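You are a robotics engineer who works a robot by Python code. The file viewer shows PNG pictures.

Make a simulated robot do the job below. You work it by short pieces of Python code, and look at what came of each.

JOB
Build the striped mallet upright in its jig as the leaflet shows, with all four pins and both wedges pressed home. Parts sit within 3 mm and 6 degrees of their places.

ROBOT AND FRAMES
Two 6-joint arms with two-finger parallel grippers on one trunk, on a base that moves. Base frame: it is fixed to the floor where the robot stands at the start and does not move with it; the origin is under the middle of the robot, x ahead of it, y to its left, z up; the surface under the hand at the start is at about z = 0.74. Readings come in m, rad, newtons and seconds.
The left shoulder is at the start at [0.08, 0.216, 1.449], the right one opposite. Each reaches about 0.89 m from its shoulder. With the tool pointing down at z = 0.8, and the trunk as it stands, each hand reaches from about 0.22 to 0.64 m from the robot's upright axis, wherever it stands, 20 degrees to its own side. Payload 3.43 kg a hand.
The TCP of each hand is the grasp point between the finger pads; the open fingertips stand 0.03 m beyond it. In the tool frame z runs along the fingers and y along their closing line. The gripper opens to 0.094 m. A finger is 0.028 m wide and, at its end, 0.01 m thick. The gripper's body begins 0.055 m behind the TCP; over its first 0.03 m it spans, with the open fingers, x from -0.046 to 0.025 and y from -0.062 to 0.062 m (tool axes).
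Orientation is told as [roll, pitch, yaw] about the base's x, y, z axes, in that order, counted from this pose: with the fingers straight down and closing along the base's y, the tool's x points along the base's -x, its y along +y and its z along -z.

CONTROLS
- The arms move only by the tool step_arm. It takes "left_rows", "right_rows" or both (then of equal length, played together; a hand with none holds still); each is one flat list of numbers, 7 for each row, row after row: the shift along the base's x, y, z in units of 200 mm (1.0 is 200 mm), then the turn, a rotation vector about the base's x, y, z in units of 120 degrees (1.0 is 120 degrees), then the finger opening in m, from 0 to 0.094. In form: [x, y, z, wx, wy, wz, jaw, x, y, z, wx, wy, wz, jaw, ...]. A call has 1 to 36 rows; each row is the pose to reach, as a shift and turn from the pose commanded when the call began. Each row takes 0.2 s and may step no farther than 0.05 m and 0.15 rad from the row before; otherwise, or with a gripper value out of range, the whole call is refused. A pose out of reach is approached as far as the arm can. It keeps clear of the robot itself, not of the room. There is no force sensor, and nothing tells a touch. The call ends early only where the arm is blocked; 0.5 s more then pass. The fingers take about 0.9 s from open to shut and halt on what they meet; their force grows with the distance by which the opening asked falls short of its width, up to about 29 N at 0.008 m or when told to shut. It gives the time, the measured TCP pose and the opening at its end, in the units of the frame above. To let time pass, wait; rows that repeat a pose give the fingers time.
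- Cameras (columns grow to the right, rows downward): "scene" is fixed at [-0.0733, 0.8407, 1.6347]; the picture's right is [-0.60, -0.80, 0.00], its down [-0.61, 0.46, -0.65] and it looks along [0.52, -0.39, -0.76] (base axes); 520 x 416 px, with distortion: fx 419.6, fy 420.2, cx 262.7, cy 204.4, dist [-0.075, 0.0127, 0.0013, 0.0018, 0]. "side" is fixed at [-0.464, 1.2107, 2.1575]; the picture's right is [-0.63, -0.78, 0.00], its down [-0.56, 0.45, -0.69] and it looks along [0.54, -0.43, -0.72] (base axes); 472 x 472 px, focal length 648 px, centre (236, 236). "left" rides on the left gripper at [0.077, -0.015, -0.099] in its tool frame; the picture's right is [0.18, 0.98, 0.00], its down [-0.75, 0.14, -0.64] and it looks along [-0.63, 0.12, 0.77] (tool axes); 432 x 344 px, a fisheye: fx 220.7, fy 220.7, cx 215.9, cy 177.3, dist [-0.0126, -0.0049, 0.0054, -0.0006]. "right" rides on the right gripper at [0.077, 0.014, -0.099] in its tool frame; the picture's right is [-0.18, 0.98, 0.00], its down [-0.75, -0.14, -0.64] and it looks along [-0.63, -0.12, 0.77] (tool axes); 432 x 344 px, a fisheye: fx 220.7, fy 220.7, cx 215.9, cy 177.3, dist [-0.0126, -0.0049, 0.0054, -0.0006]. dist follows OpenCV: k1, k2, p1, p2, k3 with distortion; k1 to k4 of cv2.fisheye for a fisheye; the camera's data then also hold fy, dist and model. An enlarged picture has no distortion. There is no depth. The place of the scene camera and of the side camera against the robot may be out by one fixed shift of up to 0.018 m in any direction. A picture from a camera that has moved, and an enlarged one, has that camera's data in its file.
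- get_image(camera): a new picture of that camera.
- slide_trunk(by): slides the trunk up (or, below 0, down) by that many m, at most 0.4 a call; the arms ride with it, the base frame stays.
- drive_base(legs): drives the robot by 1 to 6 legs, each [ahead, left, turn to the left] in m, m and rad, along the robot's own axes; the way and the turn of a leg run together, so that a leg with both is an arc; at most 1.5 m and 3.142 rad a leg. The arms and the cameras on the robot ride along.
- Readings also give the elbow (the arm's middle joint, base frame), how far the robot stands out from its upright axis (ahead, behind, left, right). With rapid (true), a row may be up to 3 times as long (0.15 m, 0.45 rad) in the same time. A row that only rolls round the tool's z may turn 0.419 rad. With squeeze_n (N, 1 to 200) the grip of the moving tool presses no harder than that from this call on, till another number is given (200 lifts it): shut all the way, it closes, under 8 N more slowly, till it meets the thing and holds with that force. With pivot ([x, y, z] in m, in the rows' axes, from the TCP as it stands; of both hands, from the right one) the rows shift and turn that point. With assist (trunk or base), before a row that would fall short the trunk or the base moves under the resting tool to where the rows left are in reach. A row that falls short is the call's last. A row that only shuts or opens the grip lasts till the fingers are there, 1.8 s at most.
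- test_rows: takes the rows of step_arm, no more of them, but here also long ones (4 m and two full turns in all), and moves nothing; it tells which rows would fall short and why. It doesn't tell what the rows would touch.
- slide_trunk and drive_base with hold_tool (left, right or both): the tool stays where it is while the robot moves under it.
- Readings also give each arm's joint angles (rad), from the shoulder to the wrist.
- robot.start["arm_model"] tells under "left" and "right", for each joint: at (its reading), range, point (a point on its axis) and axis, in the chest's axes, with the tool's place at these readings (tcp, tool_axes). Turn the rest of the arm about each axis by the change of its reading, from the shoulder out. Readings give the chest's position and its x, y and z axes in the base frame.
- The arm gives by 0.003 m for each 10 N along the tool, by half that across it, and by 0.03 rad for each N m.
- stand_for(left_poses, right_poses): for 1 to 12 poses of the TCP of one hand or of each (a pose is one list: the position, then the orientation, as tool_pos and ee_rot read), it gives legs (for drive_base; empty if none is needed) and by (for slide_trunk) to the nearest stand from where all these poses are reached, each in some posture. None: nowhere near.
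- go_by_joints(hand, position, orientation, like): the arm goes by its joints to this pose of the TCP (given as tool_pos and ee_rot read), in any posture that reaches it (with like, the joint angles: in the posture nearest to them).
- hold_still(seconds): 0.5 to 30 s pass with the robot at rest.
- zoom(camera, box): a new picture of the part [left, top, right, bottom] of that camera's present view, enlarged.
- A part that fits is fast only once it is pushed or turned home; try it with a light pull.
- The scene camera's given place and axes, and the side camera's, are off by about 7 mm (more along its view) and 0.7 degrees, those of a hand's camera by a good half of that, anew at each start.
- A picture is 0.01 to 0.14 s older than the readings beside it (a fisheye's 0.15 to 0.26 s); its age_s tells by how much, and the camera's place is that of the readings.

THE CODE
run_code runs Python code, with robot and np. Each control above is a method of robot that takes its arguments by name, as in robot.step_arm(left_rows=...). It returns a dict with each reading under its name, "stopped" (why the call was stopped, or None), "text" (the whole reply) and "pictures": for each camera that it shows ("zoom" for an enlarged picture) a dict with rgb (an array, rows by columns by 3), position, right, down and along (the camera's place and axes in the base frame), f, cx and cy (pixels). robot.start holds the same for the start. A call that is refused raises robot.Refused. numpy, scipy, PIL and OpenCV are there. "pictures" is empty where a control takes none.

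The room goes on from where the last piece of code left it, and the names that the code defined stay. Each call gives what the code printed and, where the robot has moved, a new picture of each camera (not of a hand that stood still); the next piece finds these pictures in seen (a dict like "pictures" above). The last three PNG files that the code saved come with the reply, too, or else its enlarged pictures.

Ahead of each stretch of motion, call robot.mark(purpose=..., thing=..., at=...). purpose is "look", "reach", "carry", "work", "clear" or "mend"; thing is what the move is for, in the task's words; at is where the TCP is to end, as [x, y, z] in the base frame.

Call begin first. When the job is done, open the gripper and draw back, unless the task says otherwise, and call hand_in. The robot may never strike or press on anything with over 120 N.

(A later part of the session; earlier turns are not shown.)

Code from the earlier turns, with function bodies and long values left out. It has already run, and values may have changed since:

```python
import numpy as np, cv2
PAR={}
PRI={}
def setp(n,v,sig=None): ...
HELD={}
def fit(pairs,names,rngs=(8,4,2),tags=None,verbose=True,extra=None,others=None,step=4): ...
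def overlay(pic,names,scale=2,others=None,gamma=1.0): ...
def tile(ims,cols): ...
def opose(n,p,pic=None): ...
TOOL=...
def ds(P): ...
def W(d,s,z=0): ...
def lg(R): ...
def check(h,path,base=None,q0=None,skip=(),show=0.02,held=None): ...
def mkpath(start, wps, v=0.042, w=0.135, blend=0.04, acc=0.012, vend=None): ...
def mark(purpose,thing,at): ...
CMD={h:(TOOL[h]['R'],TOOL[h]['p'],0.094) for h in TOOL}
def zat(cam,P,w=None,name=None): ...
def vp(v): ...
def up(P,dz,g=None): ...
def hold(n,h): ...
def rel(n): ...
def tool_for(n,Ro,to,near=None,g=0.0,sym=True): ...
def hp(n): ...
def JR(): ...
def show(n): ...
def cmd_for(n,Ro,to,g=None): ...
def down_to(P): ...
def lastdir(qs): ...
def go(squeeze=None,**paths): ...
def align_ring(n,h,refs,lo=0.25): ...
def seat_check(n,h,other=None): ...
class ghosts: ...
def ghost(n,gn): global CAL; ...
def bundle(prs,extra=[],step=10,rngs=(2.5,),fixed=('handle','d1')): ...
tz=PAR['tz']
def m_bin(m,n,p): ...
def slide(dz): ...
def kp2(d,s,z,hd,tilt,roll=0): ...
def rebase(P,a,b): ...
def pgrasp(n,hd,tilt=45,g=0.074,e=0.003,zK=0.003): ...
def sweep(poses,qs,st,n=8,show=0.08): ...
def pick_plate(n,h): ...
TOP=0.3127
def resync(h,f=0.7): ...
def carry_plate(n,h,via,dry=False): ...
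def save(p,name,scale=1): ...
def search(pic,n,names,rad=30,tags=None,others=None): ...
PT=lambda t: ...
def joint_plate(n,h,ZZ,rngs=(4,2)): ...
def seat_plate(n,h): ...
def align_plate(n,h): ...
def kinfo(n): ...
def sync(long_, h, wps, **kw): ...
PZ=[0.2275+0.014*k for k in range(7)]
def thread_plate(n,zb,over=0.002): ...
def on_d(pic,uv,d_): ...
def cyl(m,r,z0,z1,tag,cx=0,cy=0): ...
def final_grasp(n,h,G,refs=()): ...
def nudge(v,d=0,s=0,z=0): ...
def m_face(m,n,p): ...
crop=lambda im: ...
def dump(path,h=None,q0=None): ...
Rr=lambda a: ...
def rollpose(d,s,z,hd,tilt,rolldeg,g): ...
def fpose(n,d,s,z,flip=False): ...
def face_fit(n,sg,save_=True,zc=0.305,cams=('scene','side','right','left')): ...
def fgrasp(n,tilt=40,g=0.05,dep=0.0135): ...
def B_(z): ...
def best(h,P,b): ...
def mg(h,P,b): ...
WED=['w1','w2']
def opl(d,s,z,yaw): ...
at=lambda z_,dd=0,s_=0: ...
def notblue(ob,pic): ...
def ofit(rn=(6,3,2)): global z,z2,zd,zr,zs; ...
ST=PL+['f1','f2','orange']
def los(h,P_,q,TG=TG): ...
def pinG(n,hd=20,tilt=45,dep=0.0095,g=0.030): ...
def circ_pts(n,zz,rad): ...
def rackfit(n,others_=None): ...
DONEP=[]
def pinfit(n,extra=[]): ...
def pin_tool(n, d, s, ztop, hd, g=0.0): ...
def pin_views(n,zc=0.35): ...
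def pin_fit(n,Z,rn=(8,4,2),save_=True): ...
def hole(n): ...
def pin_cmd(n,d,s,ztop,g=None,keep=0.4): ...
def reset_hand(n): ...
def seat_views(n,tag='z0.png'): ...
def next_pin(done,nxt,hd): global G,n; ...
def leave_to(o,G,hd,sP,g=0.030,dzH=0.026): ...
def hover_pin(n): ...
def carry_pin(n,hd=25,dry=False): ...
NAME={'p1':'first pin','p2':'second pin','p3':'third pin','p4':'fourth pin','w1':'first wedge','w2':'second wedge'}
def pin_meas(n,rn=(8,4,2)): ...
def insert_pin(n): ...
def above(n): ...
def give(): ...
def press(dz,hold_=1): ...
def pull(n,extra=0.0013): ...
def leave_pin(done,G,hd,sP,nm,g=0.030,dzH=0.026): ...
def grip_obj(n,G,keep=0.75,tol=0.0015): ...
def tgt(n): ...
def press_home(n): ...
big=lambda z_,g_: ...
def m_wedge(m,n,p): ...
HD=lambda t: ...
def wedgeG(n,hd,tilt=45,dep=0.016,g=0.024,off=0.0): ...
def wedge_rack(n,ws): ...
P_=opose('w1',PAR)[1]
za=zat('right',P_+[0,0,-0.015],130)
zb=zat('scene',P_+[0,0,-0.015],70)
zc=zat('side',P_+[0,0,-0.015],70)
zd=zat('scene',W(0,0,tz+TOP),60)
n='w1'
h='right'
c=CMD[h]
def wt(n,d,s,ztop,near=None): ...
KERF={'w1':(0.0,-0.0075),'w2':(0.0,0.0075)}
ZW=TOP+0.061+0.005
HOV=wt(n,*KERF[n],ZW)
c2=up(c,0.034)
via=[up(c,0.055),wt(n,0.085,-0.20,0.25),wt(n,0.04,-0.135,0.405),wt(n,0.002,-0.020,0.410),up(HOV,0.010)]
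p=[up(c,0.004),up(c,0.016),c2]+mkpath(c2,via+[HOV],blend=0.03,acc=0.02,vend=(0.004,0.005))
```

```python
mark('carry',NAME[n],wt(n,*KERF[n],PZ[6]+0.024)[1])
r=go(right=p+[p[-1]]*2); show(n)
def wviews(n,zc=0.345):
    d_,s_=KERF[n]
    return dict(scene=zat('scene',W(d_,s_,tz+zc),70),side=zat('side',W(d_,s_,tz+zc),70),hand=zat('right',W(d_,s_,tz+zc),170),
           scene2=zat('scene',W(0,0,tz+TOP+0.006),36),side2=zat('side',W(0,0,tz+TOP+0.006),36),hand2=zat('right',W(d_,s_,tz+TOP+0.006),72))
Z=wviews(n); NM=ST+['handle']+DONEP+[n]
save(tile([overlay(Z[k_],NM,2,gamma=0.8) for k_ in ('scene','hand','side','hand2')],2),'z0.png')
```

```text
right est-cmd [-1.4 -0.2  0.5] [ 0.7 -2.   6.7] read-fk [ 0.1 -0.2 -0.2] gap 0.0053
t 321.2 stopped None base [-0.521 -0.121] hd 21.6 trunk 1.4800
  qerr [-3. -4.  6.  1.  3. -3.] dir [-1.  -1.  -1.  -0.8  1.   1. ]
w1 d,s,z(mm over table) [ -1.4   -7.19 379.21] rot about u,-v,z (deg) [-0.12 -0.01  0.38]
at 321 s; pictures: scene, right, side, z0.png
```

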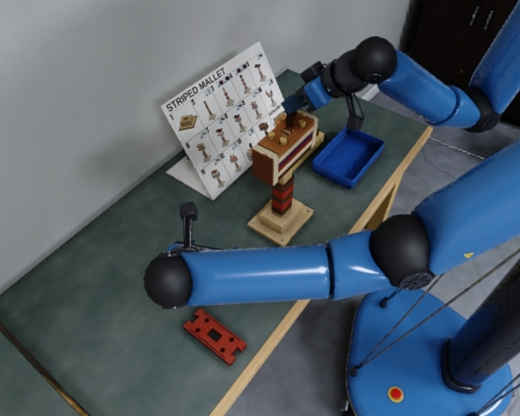

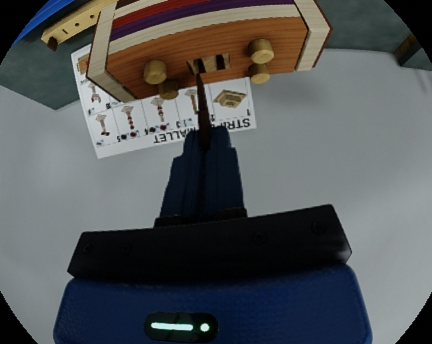

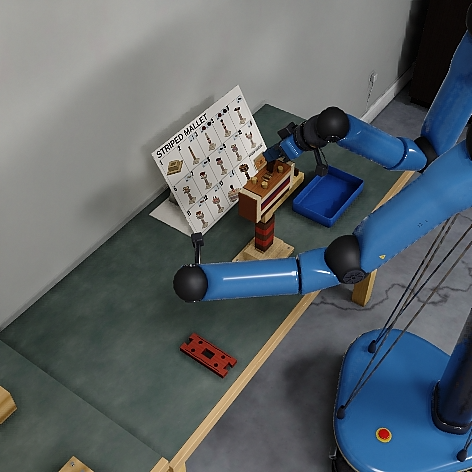

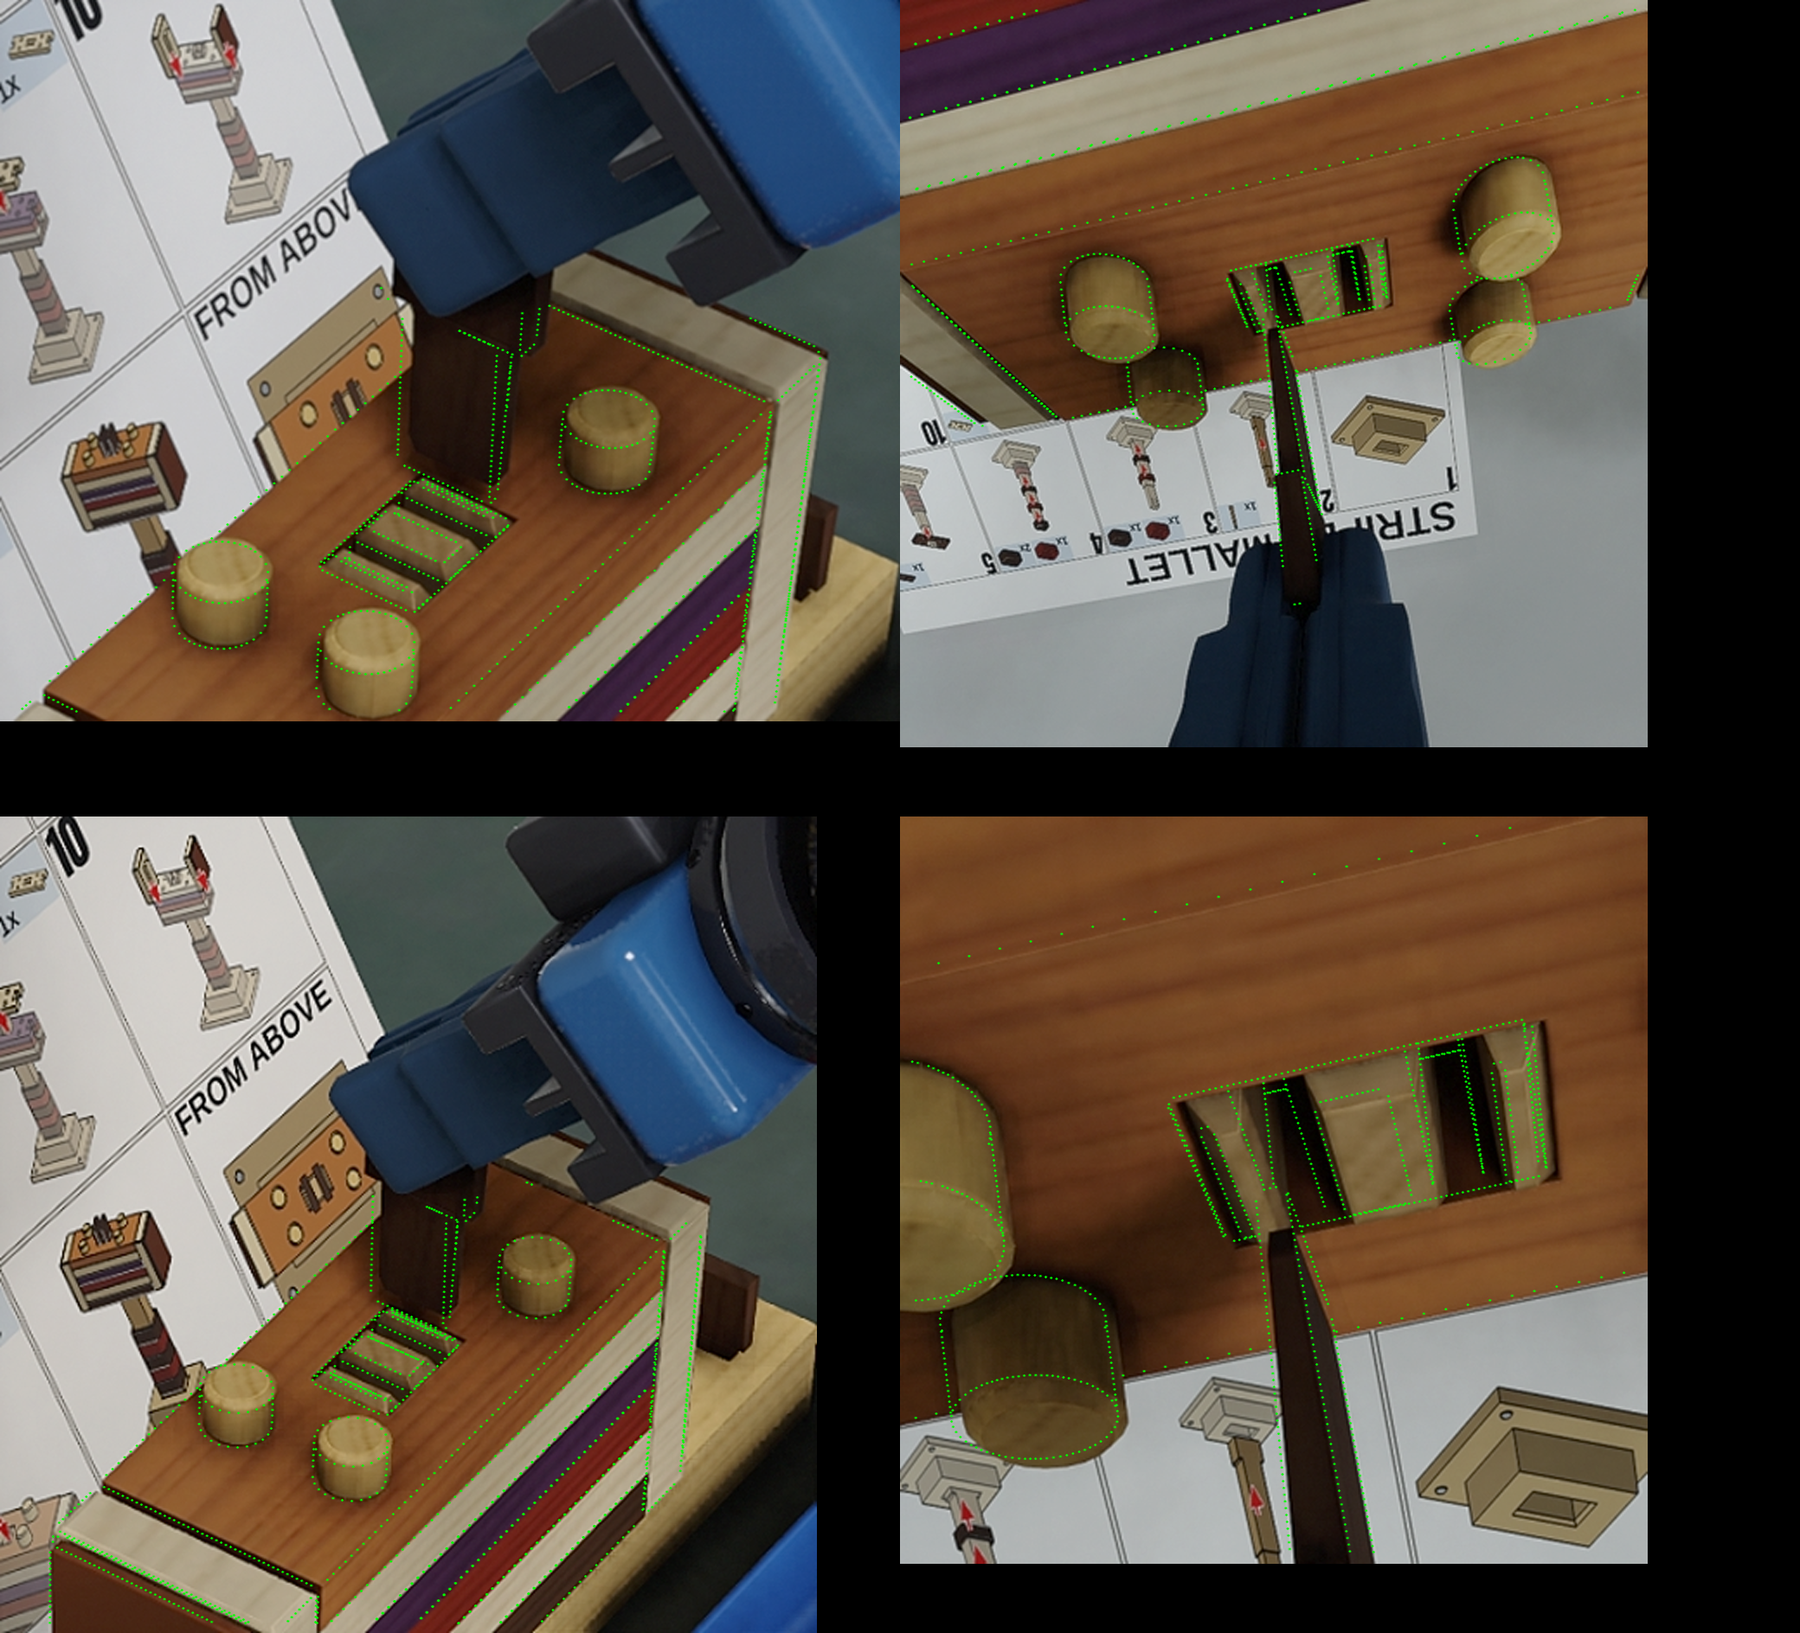

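```python
def move_mallet(dx,dy,skip=()):
    for k in ST+DONEP+['handle']+DONEW:
        if k in skip: continue
        PAR[k+'.x']+=dx; PAR[k+'.y']+=dy
DONEW=[]
def mallet_fit(Z,NM,keys=('scene','side','scene2','side2')):
    x0,y0=PAR['orange.x'],PAR['orange.y']
    fit([(Z[k_],'orange') for k_ in keys],['orange.x','orange.y'],rngs=(5,3,2),others=NM,verbose=False); show('orange')
    for k in DONEP:
        fit([(Z[k_],k) for k_ in keys[:2]],[k+'.x',k+'.y'],rngs=(5,3,2),others=NM,verbose=False); show(k)
    fit([(Z[k_],'handle') for k_ in keys],['handle.x','handle.y'],rngs=(5,3,2),others=NM,verbose=False); show('handle')
SAVE=dict(PAR)
mallet_fit(Z,NM)
Z['sc3']=zat('scene',W(0,-0.0075,tz+0.335),44); Z['sd3']=zat('side',W(0,-0.0075,tz+0.335),44)
save(tile([big(Z['sc3'],0.45),big(Z['sd3'],0.45),overlay(Z['scene2'],NM,2,gamma=0.7),overlay(Z['side2'],NM,2,gamma=0.7)],2),'z0.png')
```

```text
orange d,s,z(mm over table) [ -0.44  -0.67 297.5 ] rot about u,-v,z (deg) [0. 0. 0.]
p1 d,s,z(mm over table) [ 15.07 -37.42 323.5 ] rot about u,-v,z (deg) [0. 0. 0.]
p2 d,s,z(mm over table) [ 14.92  35.93 323.5 ] rot about u,-v,z (deg) [0. 0. 0.]
p3 d,s,z(mm over table) [-15.58  36.14 323.5 ] rot about u,-v,z (deg) [0. 0. 0.]
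p4 d,s,z(mm over table) [-15.23 -38.17 323.5 ] rot about u,-v,z (deg) [0. 0. 0.]
handle d,s,z(mm over table) [-0.34 -0.68 12.2 ] rot about u,-v,z (deg) [0. 0. 0.]
at 321 s; pictures: z0.png
```

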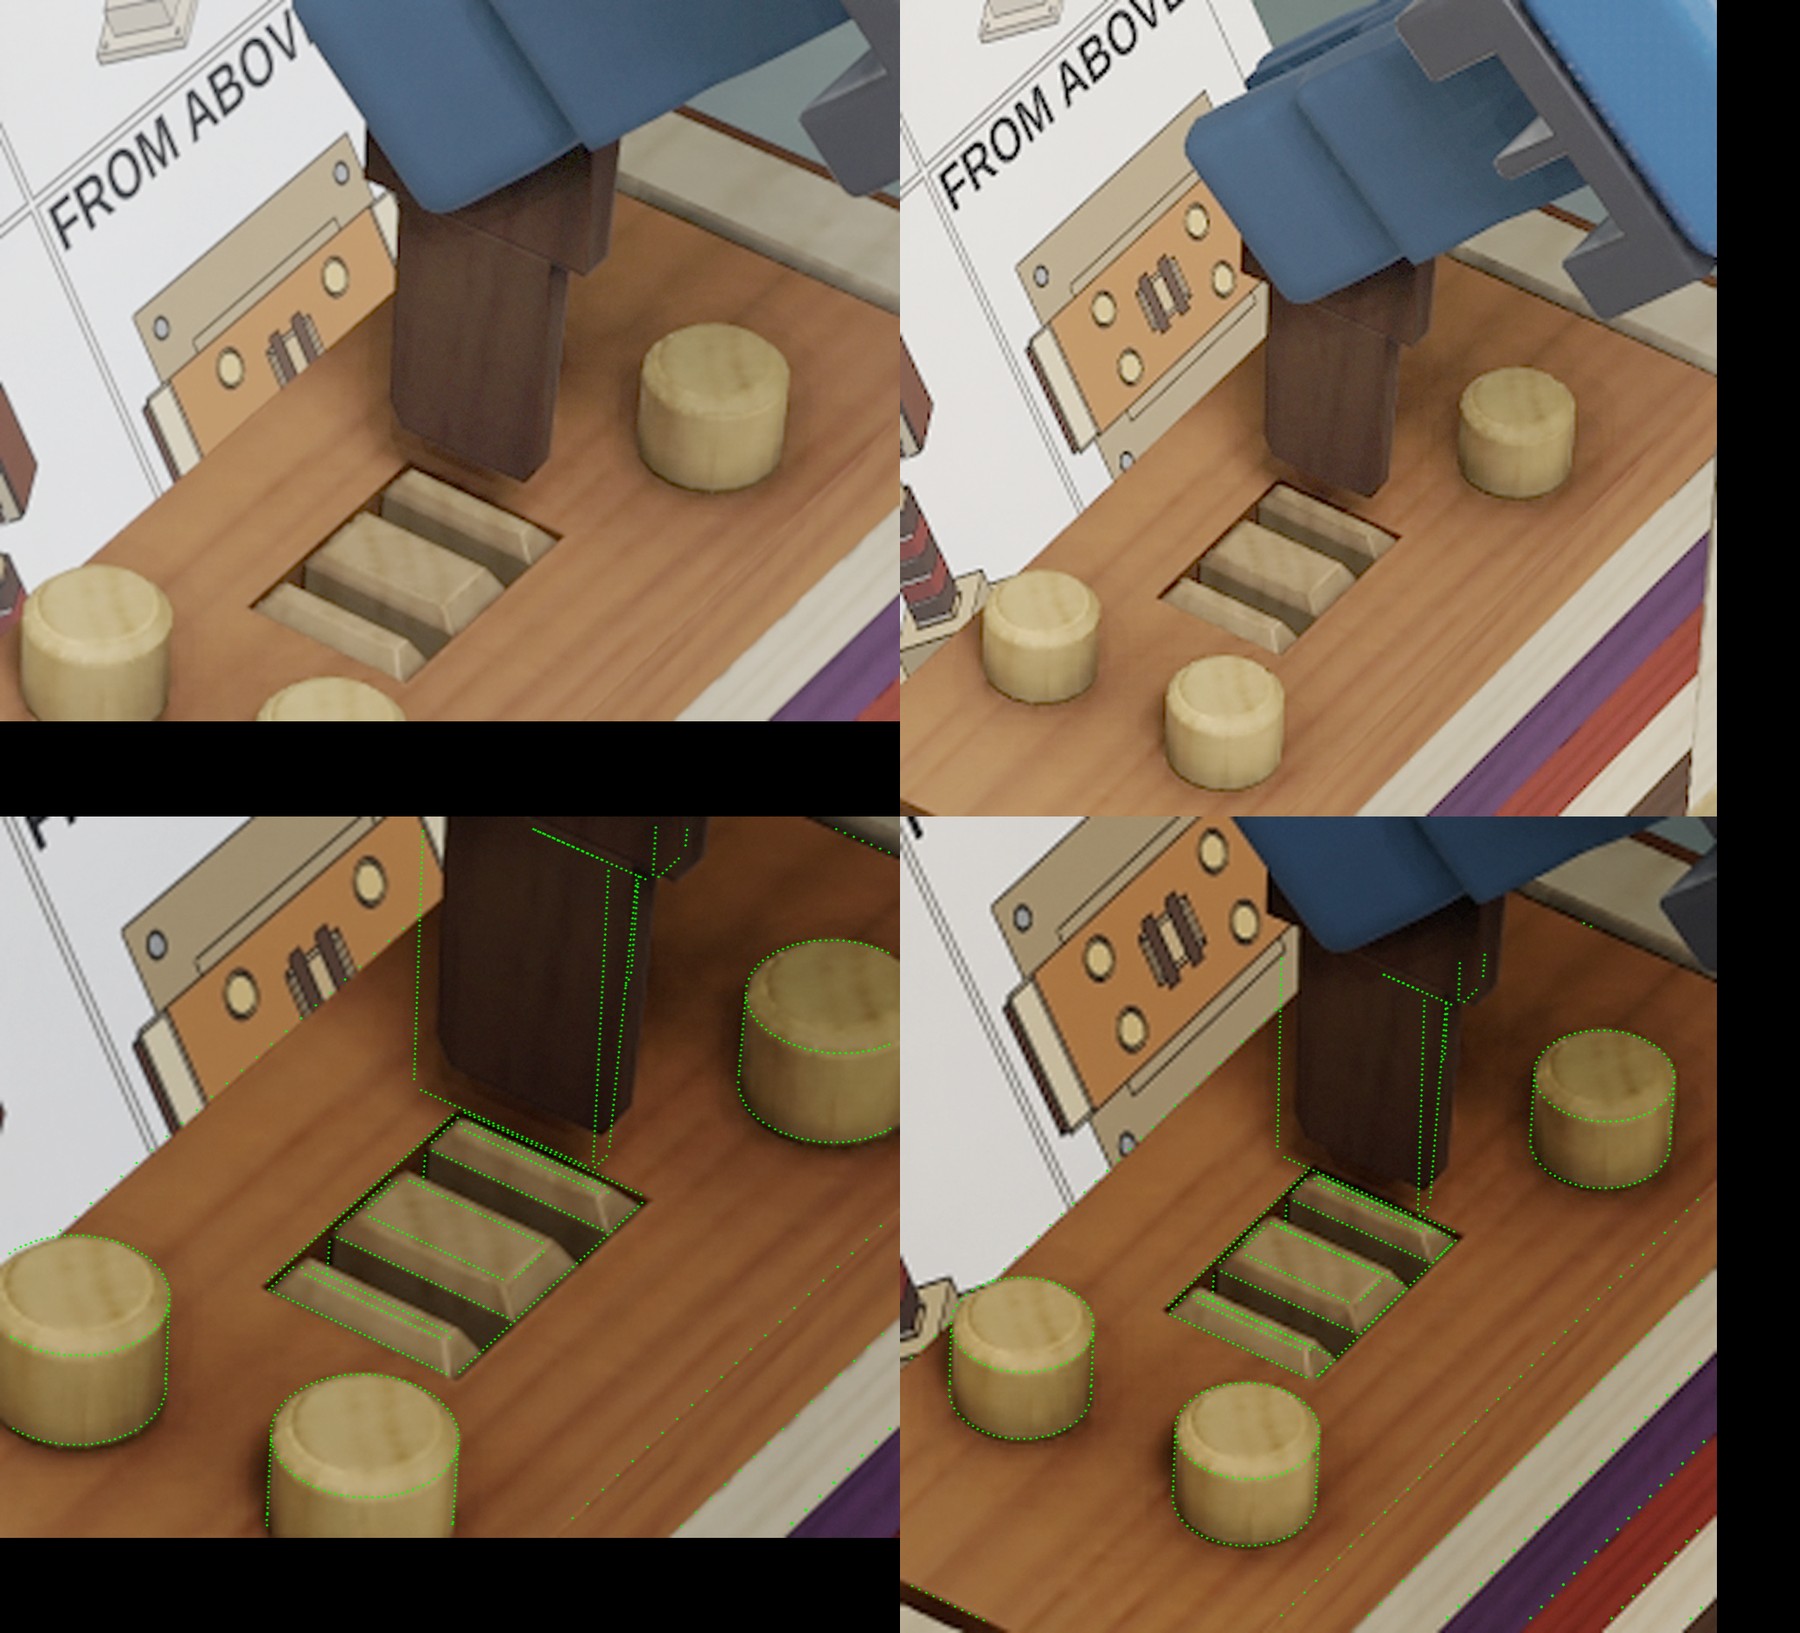

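```python
def m_wedge2(m,n,p):
    g=lambda k:p['wd.'+k]; T=lambda P:np.c_[P[:,0],P[:,2],P[:,1]]
    m.prism(np.array([[-g('t0')/2,-g('hh')],[g('t0')/2,-g('hh')],[g('t')/2,0],[-g('t')/2,0]]),[],-g('w')/2,g('w')/2,'head',T=T)
    L,hh,c,bw=g('L'),g('hh'),g('c'),g('bw')
    def T2(P):
        th=g('t0')+(g('t1')-g('t0'))*((-P[:,1]-hh)/(L-hh))
        return np.c_[-P[:,2]*th,-P[:,0],P[:,1]]*np.array([1,1,1])
    def T3(P):
        th=g('t0')+(g('t1')-g('t0'))*((-P[:,1]-hh)/(L-hh))
        return np.c_[P[:,2]*th/0.004,P[:,0],P[:,1]]
    m.prism(np.array([[-bw/2+c,-L],[bw/2-c,-L],[bw/2,-L+g('cz')],[bw/2,-hh],[-bw/2,-hh],[-bw/2,-L+g('cz')]]),[],-0.002,0.002,'blade',T=T3)
setp('wd.c',0.0018,0.001); setp('wd.cz',0.0025,0.001); setp('wd.L',0.056,0.003); setp('wd.bw',0.019,0.001); setp('wd.t1',0.0025,0.001); setp('wd.t0',0.005,0.001); setp('wd.hh',0.024,0.001)
regs=[k for k,v in globals().items() if isinstance(v,dict) and 'wedge' in v]; print(regs)
for k in regs: globals()[k]['wedge']=m_wedge2
m_wedge_old=m_wedge; m_wedge=m_wedge2
vr=TOOL['right']['view']
fit([(Z['hand'],'orange'),(Z['hand2'],'orange'),(Z['hand2'],'handle')]+[(Z['hand'],k) for k in DONEP],vp(vr),rngs=(8,4,2),others=NM); show(n)
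save(tile([overlay(Z[k_],NM,2,gamma=0.55) for k_ in ('sc3','sd3','hand','hand2')],2),'z0.png')
```

```text
['KIND']
right139.t0=-0.78(0.06) right139.t1=-0.76(0.06) right139.t2=0.06(0.05) right139.r0=-0.86(0.54) right139.r1=1.46(0.56) right139.r2=-0.66(0.65)
right/orange 232/243 med 0.27; right/orange 181/198 med 0.75; right/handle 233/279 med 0.78; right/p1 45/45 med 1.11; right/p2 34/45 med 1.01; right/p3 34/47 med 0.95; right/p4 42/47 med 0.98
w1 d,s,z(mm over table) [ -2.39  -7.72 379.24] rot about u,-v,z (deg) [-0.02  0.02  0.34]
at 321 s; pictures: z0.png
```

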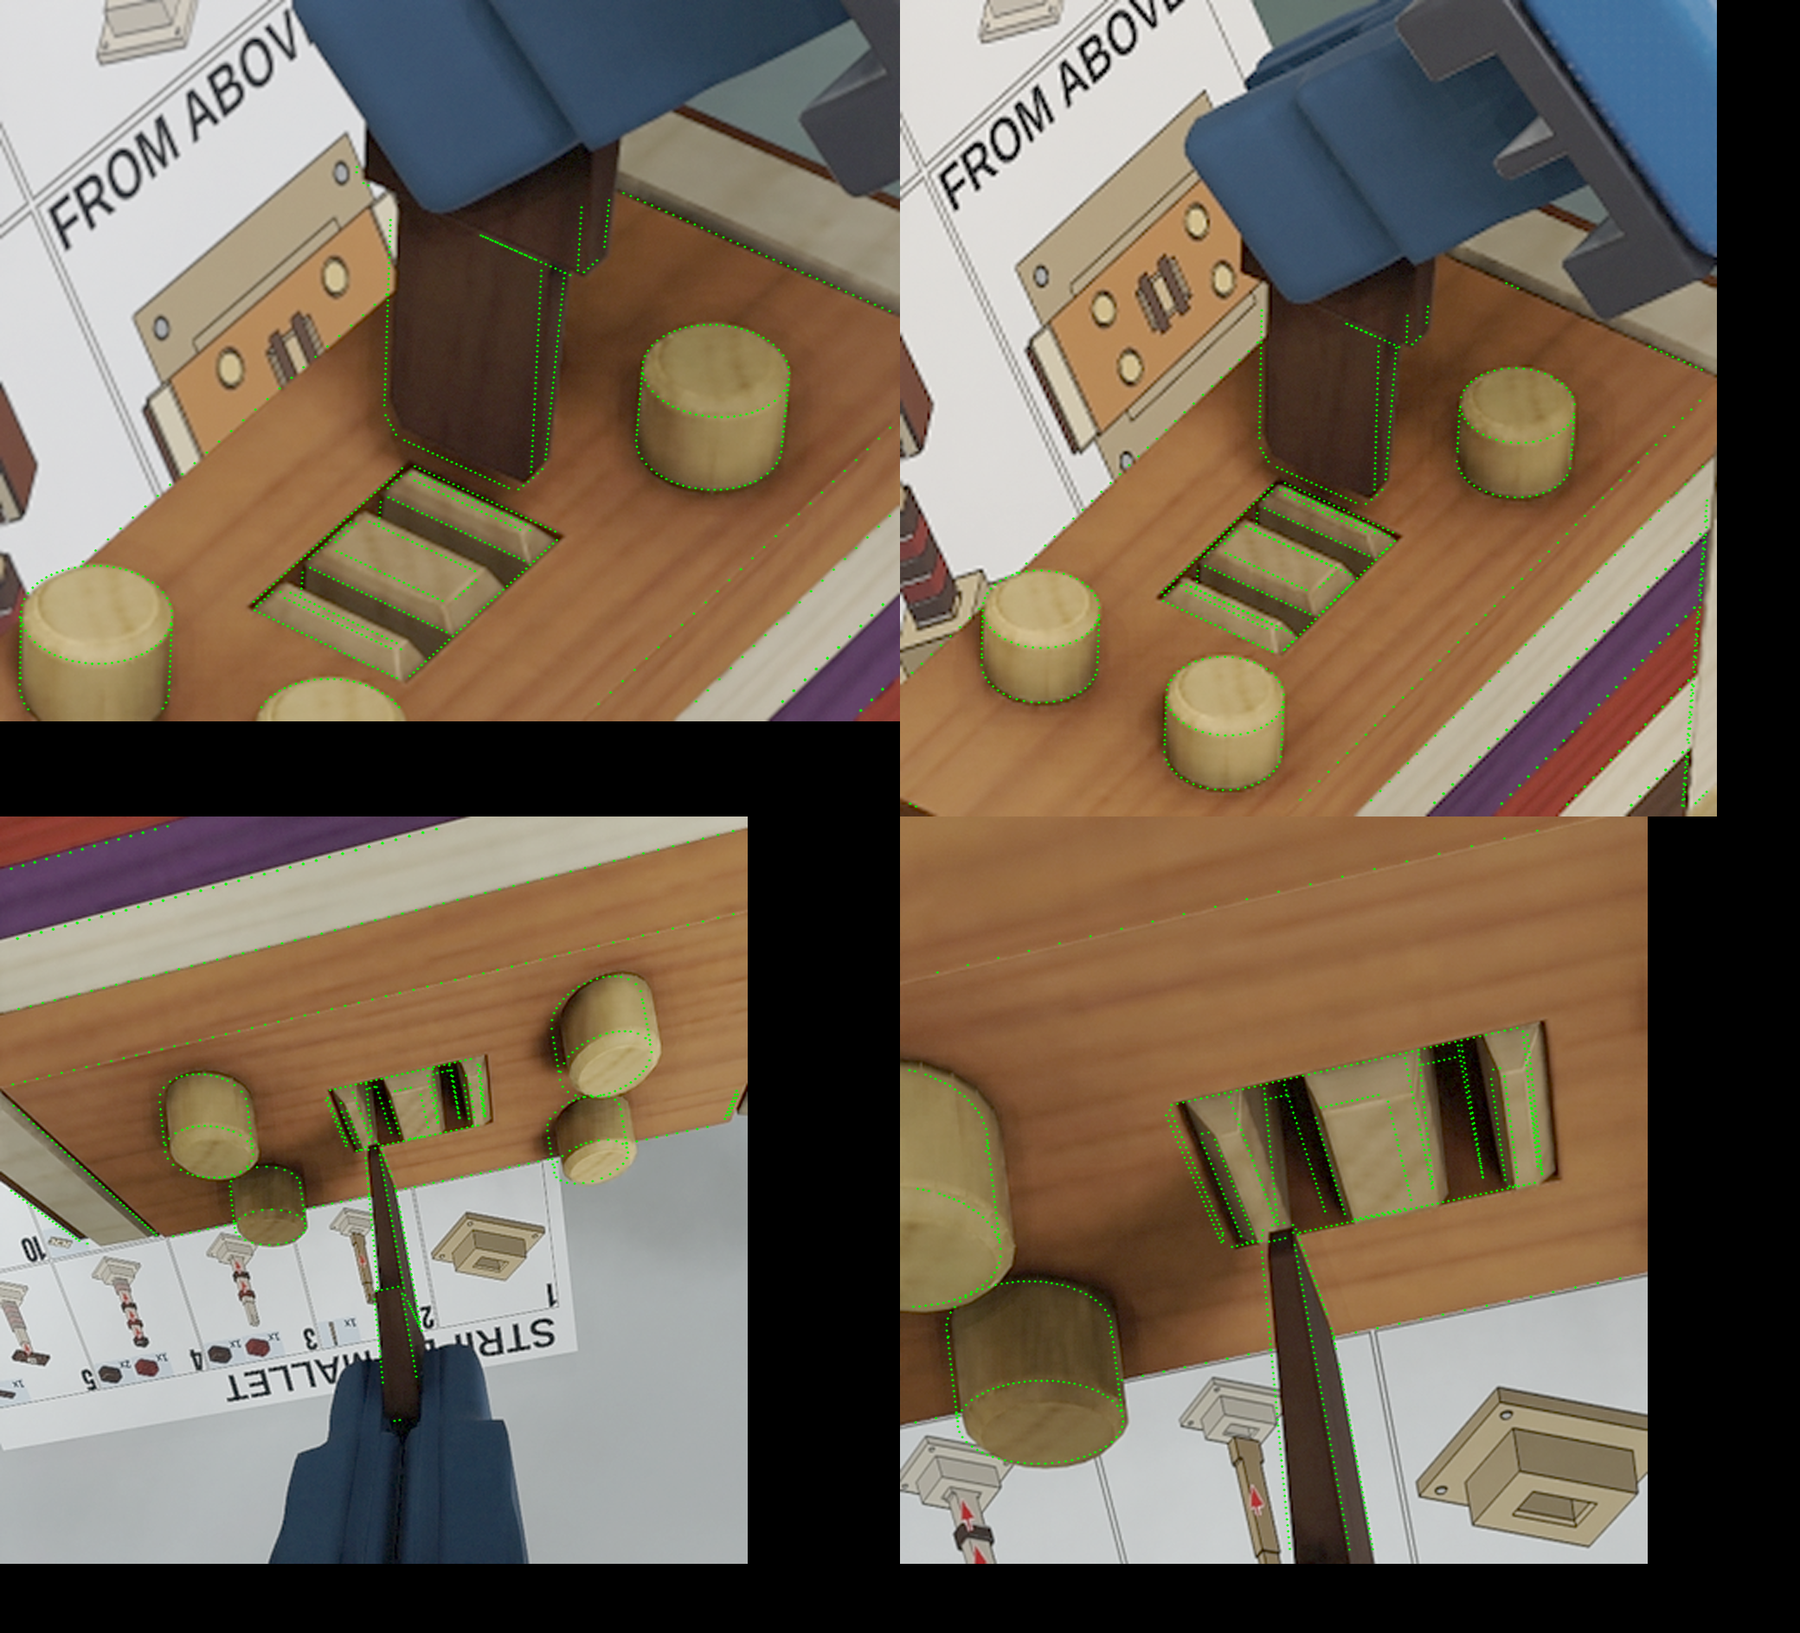

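```python
print({k:PRI.get(k) for k in vp(vr)})
nudge(vr,s=-0.001)
mal=[(Z['hand'],'orange'),(Z['hand2'],'orange'),(Z['hand2'],'handle')]+[(Z['hand'],k) for k in DONEP]
fit(mal,vp(vr),rngs=(4,3,2),others=NM); show(n)
fit(mal+[(z_,n) for z_ in Z.values()],vp(vr)+hp(n)+['wd.L','wd.c','wd.cz','wd.bw','wd.t1'],rngs=(6,4,3,2),others=NM); show(n)
def wtip(n):
    Ro,t=opose(n,PAR); tip=t-PAR['wd.L']*Ro[:,2]; k_=ds(opose('handle',PAR)[1])[:2]+np.array(KERF[n])
    print('tip - kerf (d,s) mm',np.round((ds(tip)[:2]-k_)*1000,2),'tip above tenon',round((tip[2]-tz-TOP)*1000,1),' top - kerf',np.round((ds(t)[:2]-k_)*1000,2), 'top above orange %.1f'%((t[2]-tz-PZ[6])*1000))
    Rr_,tr_=rel(n); k_=Rr_.T@(np.array([0.014,0,0.03])-tr_); print('K in wedge frame',np.round(k_*1000,1))
wtip(n)
save(tile([overlay(Z[k_],NM,2,gamma=0.55) for k_ in ('sc3','sd3','hand','hand2')],2),'z0.png')
```

```text
{'right139.t0': (0.0, 0.0006), 'right139.t1': (0.0, 0.0006), 'right139.t2': (0.0, 0.0006), 'right139.r0': (0.0, 0.001), 'right139.r1': (0.0, 0.001), 'right139.r2': (0.0, 0.001)}
right139.t0=0.32(0.05) right139.t1=-1.86(0.05) right139.t2=-0.65(0.04) right139.r0=-1.02(0.52) right139.r1=0.66(0.57) right139.r2=-0.90(0.59)
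right/orange 238/238 med 0.37; right/orange 193/196 med 0.75; right/handle 232/277 med 0.64; right/p1 45/45 med 0.76; right/p2 44/45 med 0.65; right/p3 46/47 med 0.31; right/p4 47/47 med 0.47
w1 d,s,z(mm over table) [ -1.63  -9.09 378.54] rot about u,-v,z (deg) [-0.07  0.04  0.33]
right139.t0=0.34(0.05) right139.t1=-1.90(0.05) right139.t2=-0.68(0.04) right139.r0=-0.67(0.51) right139.r1=0.60(0.56) right139.r2=-0.70(0.58) w1.ht0=-0.11(0.05) w1.ht1=0.90(0.08) w1.ht2=0.16(0.07) w1.hr0=-3.17(1.49) w1.hr1=-8.90(1.19) w1.hr2=1.87(1.16) wd.L=55.35(0.06) wd.c=1.69(0.05) wd.cz=3.03(0.08) wd.bw=19.19(0.03) wd.t1=1.70(0.04)
right/orange 238/238 med 0.40; right/orange 193/197 med 0.78; right/handle 235/279 med 0.70; right/p1 45/45 med 0.72; right/p2 44/45 med 0.65; right/p3 47/47 med 0.31; right/p4 47/47 med 0.46; scene/w1 93/93 med 0.40; side/w1 59/60 med 0.39; right/w1 102/103 med 0.32; scene/w1 168/171 med 0.43; side/w1 120/122 med 0.54; right/w1 138/141 med 0.25; scene/w1 149/153 med 0.39; side/w1 102/102 med 0.52
w1 d,s,z(mm over table) [ -2.52  -9.25 378.68] rot about u,-v,z (deg) [-0.25 -0.49  0.45]
tip - kerf (d,s) mm [-1.93 -0.59] tip above tenon 10.6  top - kerf [-2.17 -1.07] top above orange 67.2
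K in wedge frame [ -0.1   0.4 -16.4]
at 321 s; pictures: z0.png
```

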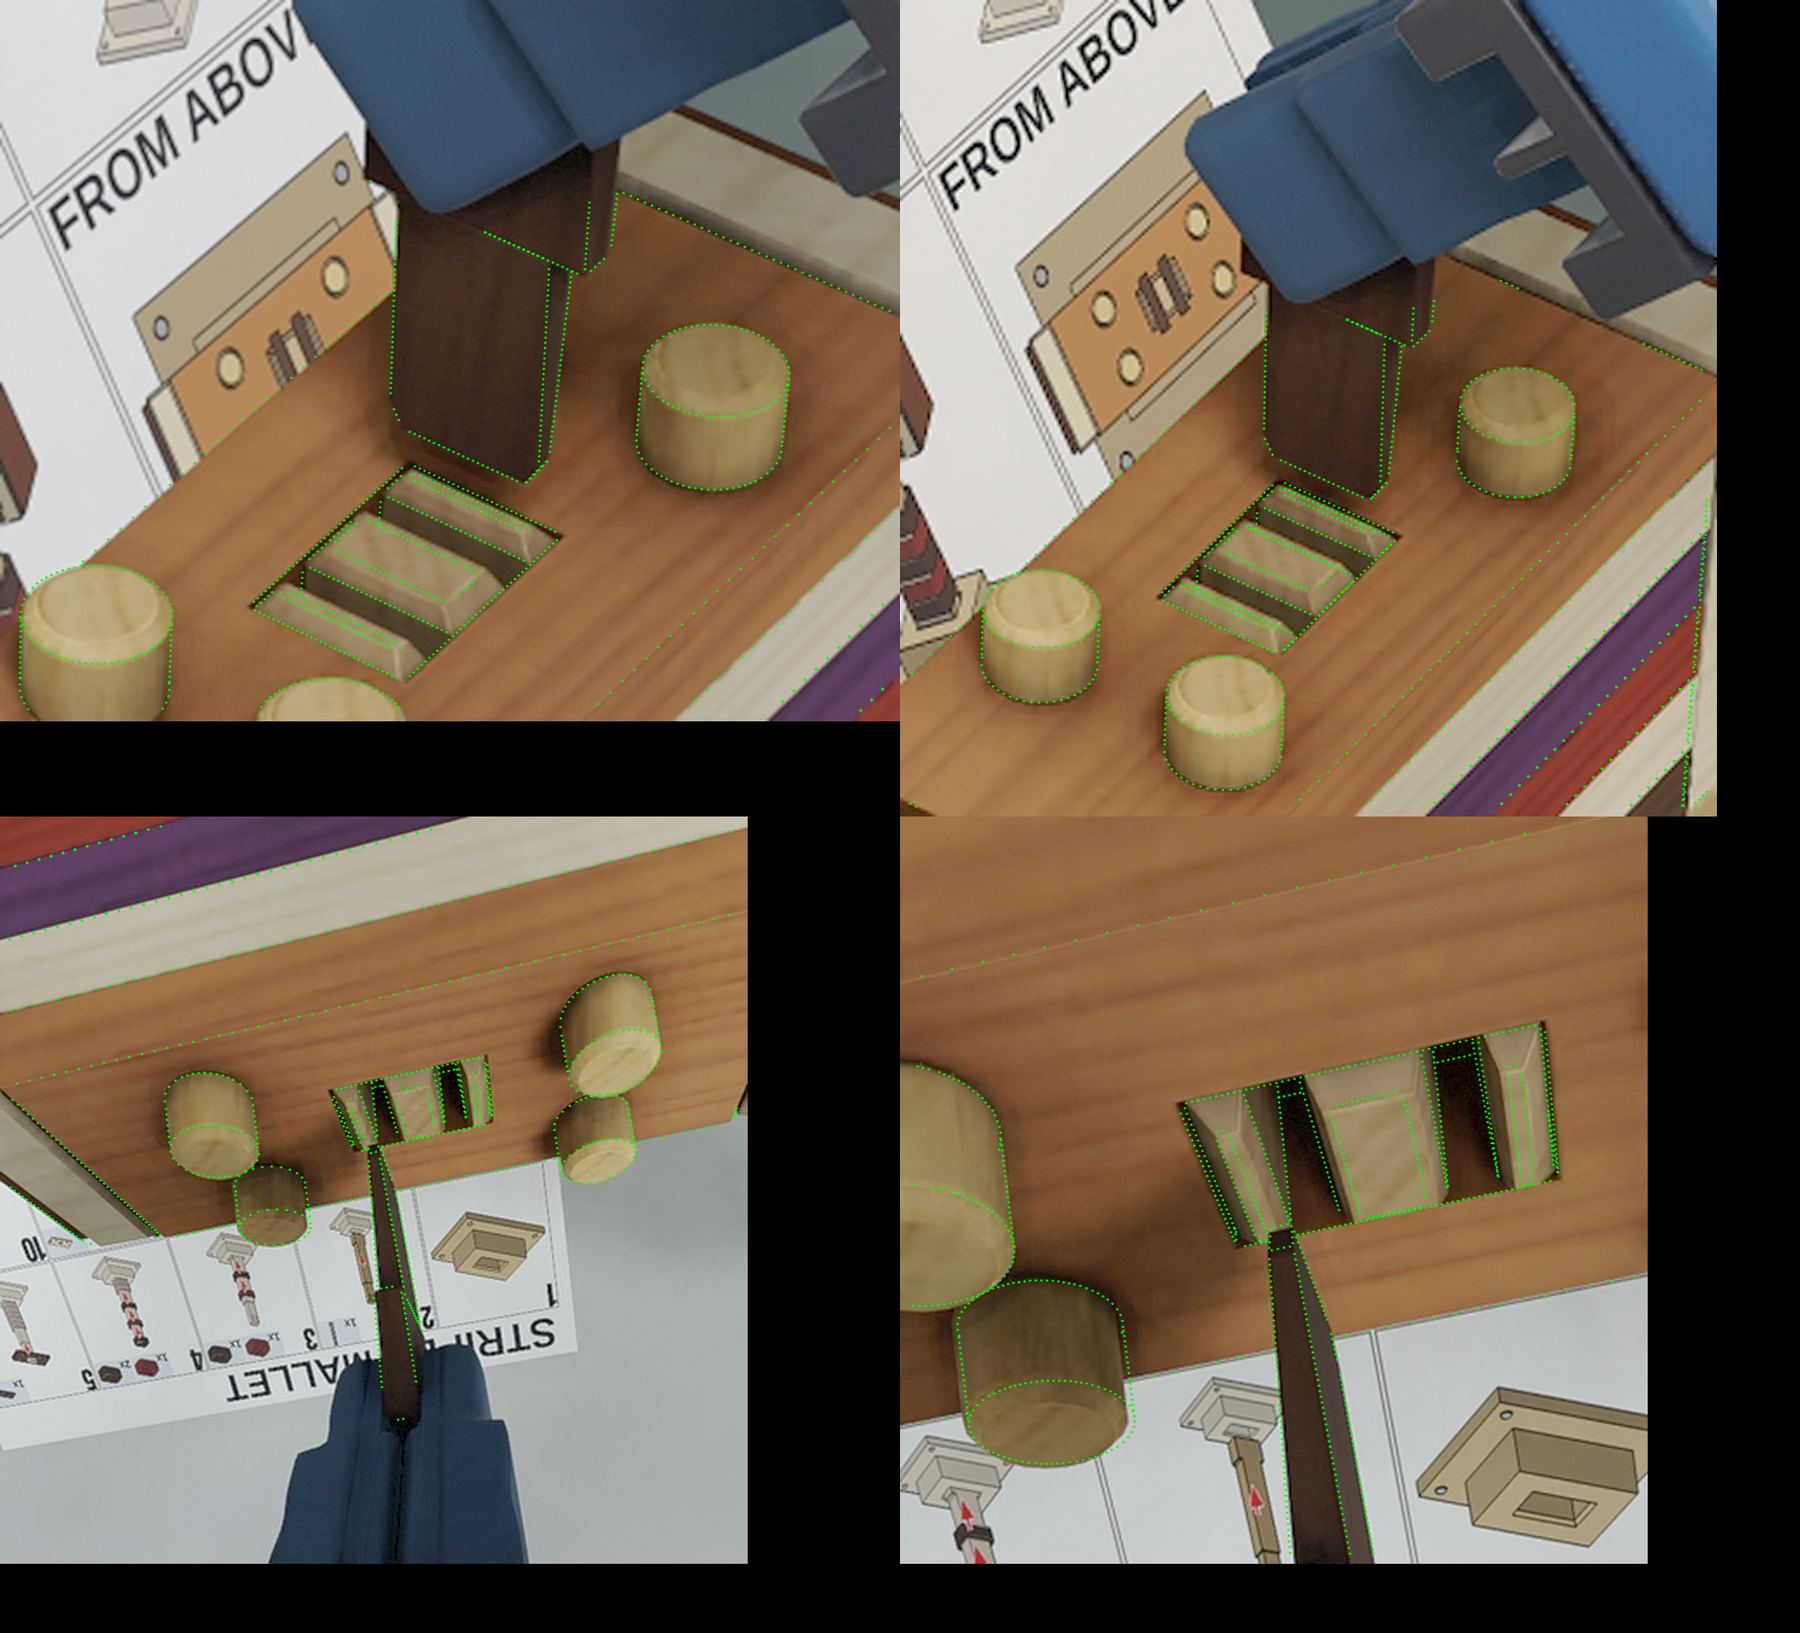

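```python
WL=PAR['wd.L']; WHOME=PZ[6]+0.024
def ktgt(n): return ds(opose('handle',PAR)[1])[:2]+np.array(KERF[n])
def wcmd(n,ztop,keep=0.6,dd=(0,0)):
    c=CMD['right']; e=TOOL['right']['p']-c[1]; T=ktgt(n)+dd
    R_,p_,g_=cmd_for(n,JR(),W(*T,tz+ztop)); return (R_,p_+(1-keep)*e,g_)
def wabove(n): return opose(n,PAR)[1][2]-tz-WHOME
ZTW=TOP+WL
p1_=[wcmd(n,ZTW+z_) for z_ in (0.008,0.004,0.0005,-0.003,-0.007,-0.012)]
print([np.round((ds(x[1])-ds(CMD['right'][1]))*1000,1) for x in p1_], np.round(lg(p1_[0][0]@CMD['right'][0].T),4))
mark('work',NAME[n],wcmd(n,WHOME)[1])
r=go(right=p1_+[p1_[-1]]); show(n); print('above %.1f give %.1f'%(wabove(n)*1000,give()*1000)); wtip(n)
def wlook(n,zc=0.328,fitit=True,tag='z0.png'):
    d_,s_=KERF[n]; NM=ST+['handle']+DONEP+DONEW+[n]; vr=TOOL['right']['view']
    Z=dict(sc3=zat('scene',W(d_,s_,tz+zc),50),sd3=zat('side',W(d_,s_,tz+zc),50),hand=zat('right',W(d_,s_,tz+zc),170),hand2=zat('right',W(d_,s_,tz+TOP+0.006),72))
    if fitit:
        mal=[(Z['hand'],'orange'),(Z['hand2'],'orange')]+[(Z['hand'],k) for k in DONEP]
        for i in range(3): PAR[vr+'.t%d'%i]=VPREV[i]
        fit(mal,vp(vr),rngs=(6,4,2),others=NM,verbose=False); show(n); wtip(n)
    save(tile([overlay(Z[k_],NM,2,gamma=0.55) for k_ in ('sc3','sd3','hand','hand2')],2),tag); return Z
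VPREV=[PAR['right139.t%d'%i] for i in range(3)]
Z=wlook(n)
```

```text
[array([ 1.7,  1.4, -2.4]), array([ 1.7,  1.4, -6.4]), array([ 1.7,  1.4, -9.9]), array([  1.7,   1.4, -13.4]), array([  1.7,   1.4, -17.4]), array([  1.7,   1.4, -22.4])] [-0.0095  0.0019 -0.0078]
right est-cmd [ 0.3 -0.3  2.1] [0.5 2.  4.5] read-fk [ 0.9  0.3 -0.7] gap 0.0053
t 322.7 stopped None base [-0.521 -0.121] hd 21.6 trunk 1.4800
  qerr [ 3.  1.  8.  6. -5. -9.] dir [-0.3 -1.  -1.  -0.5  1.   1. ]
w1 d,s,z(mm over table) [  0.86  -6.76 358.54] rot about u,-v,z (deg) [ 0.17 -0.08 -0.08]
above 23.0 give 2.1
tip - kerf (d,s) mm [1.04 1.5 ] tip above tenon -9.5  top - kerf [1.2  1.42] top above orange 47.0
K in wedge frame [ -0.1   0.4 -16.4]
w1 d,s,z(mm over table) [ -0.24  -7.12 359.74] rot about u,-v,z (deg) [ 0.07 -0.04 -0.15]
tip - kerf (d,s) mm [0.05 1.1 ] tip above tenon -8.3  top - kerf [0.11 1.06] top above orange 48.2
K in wedge frame [ -0.1   0.4 -16.4]
at 323 s; pictures: scene, right, side, z0.png
```

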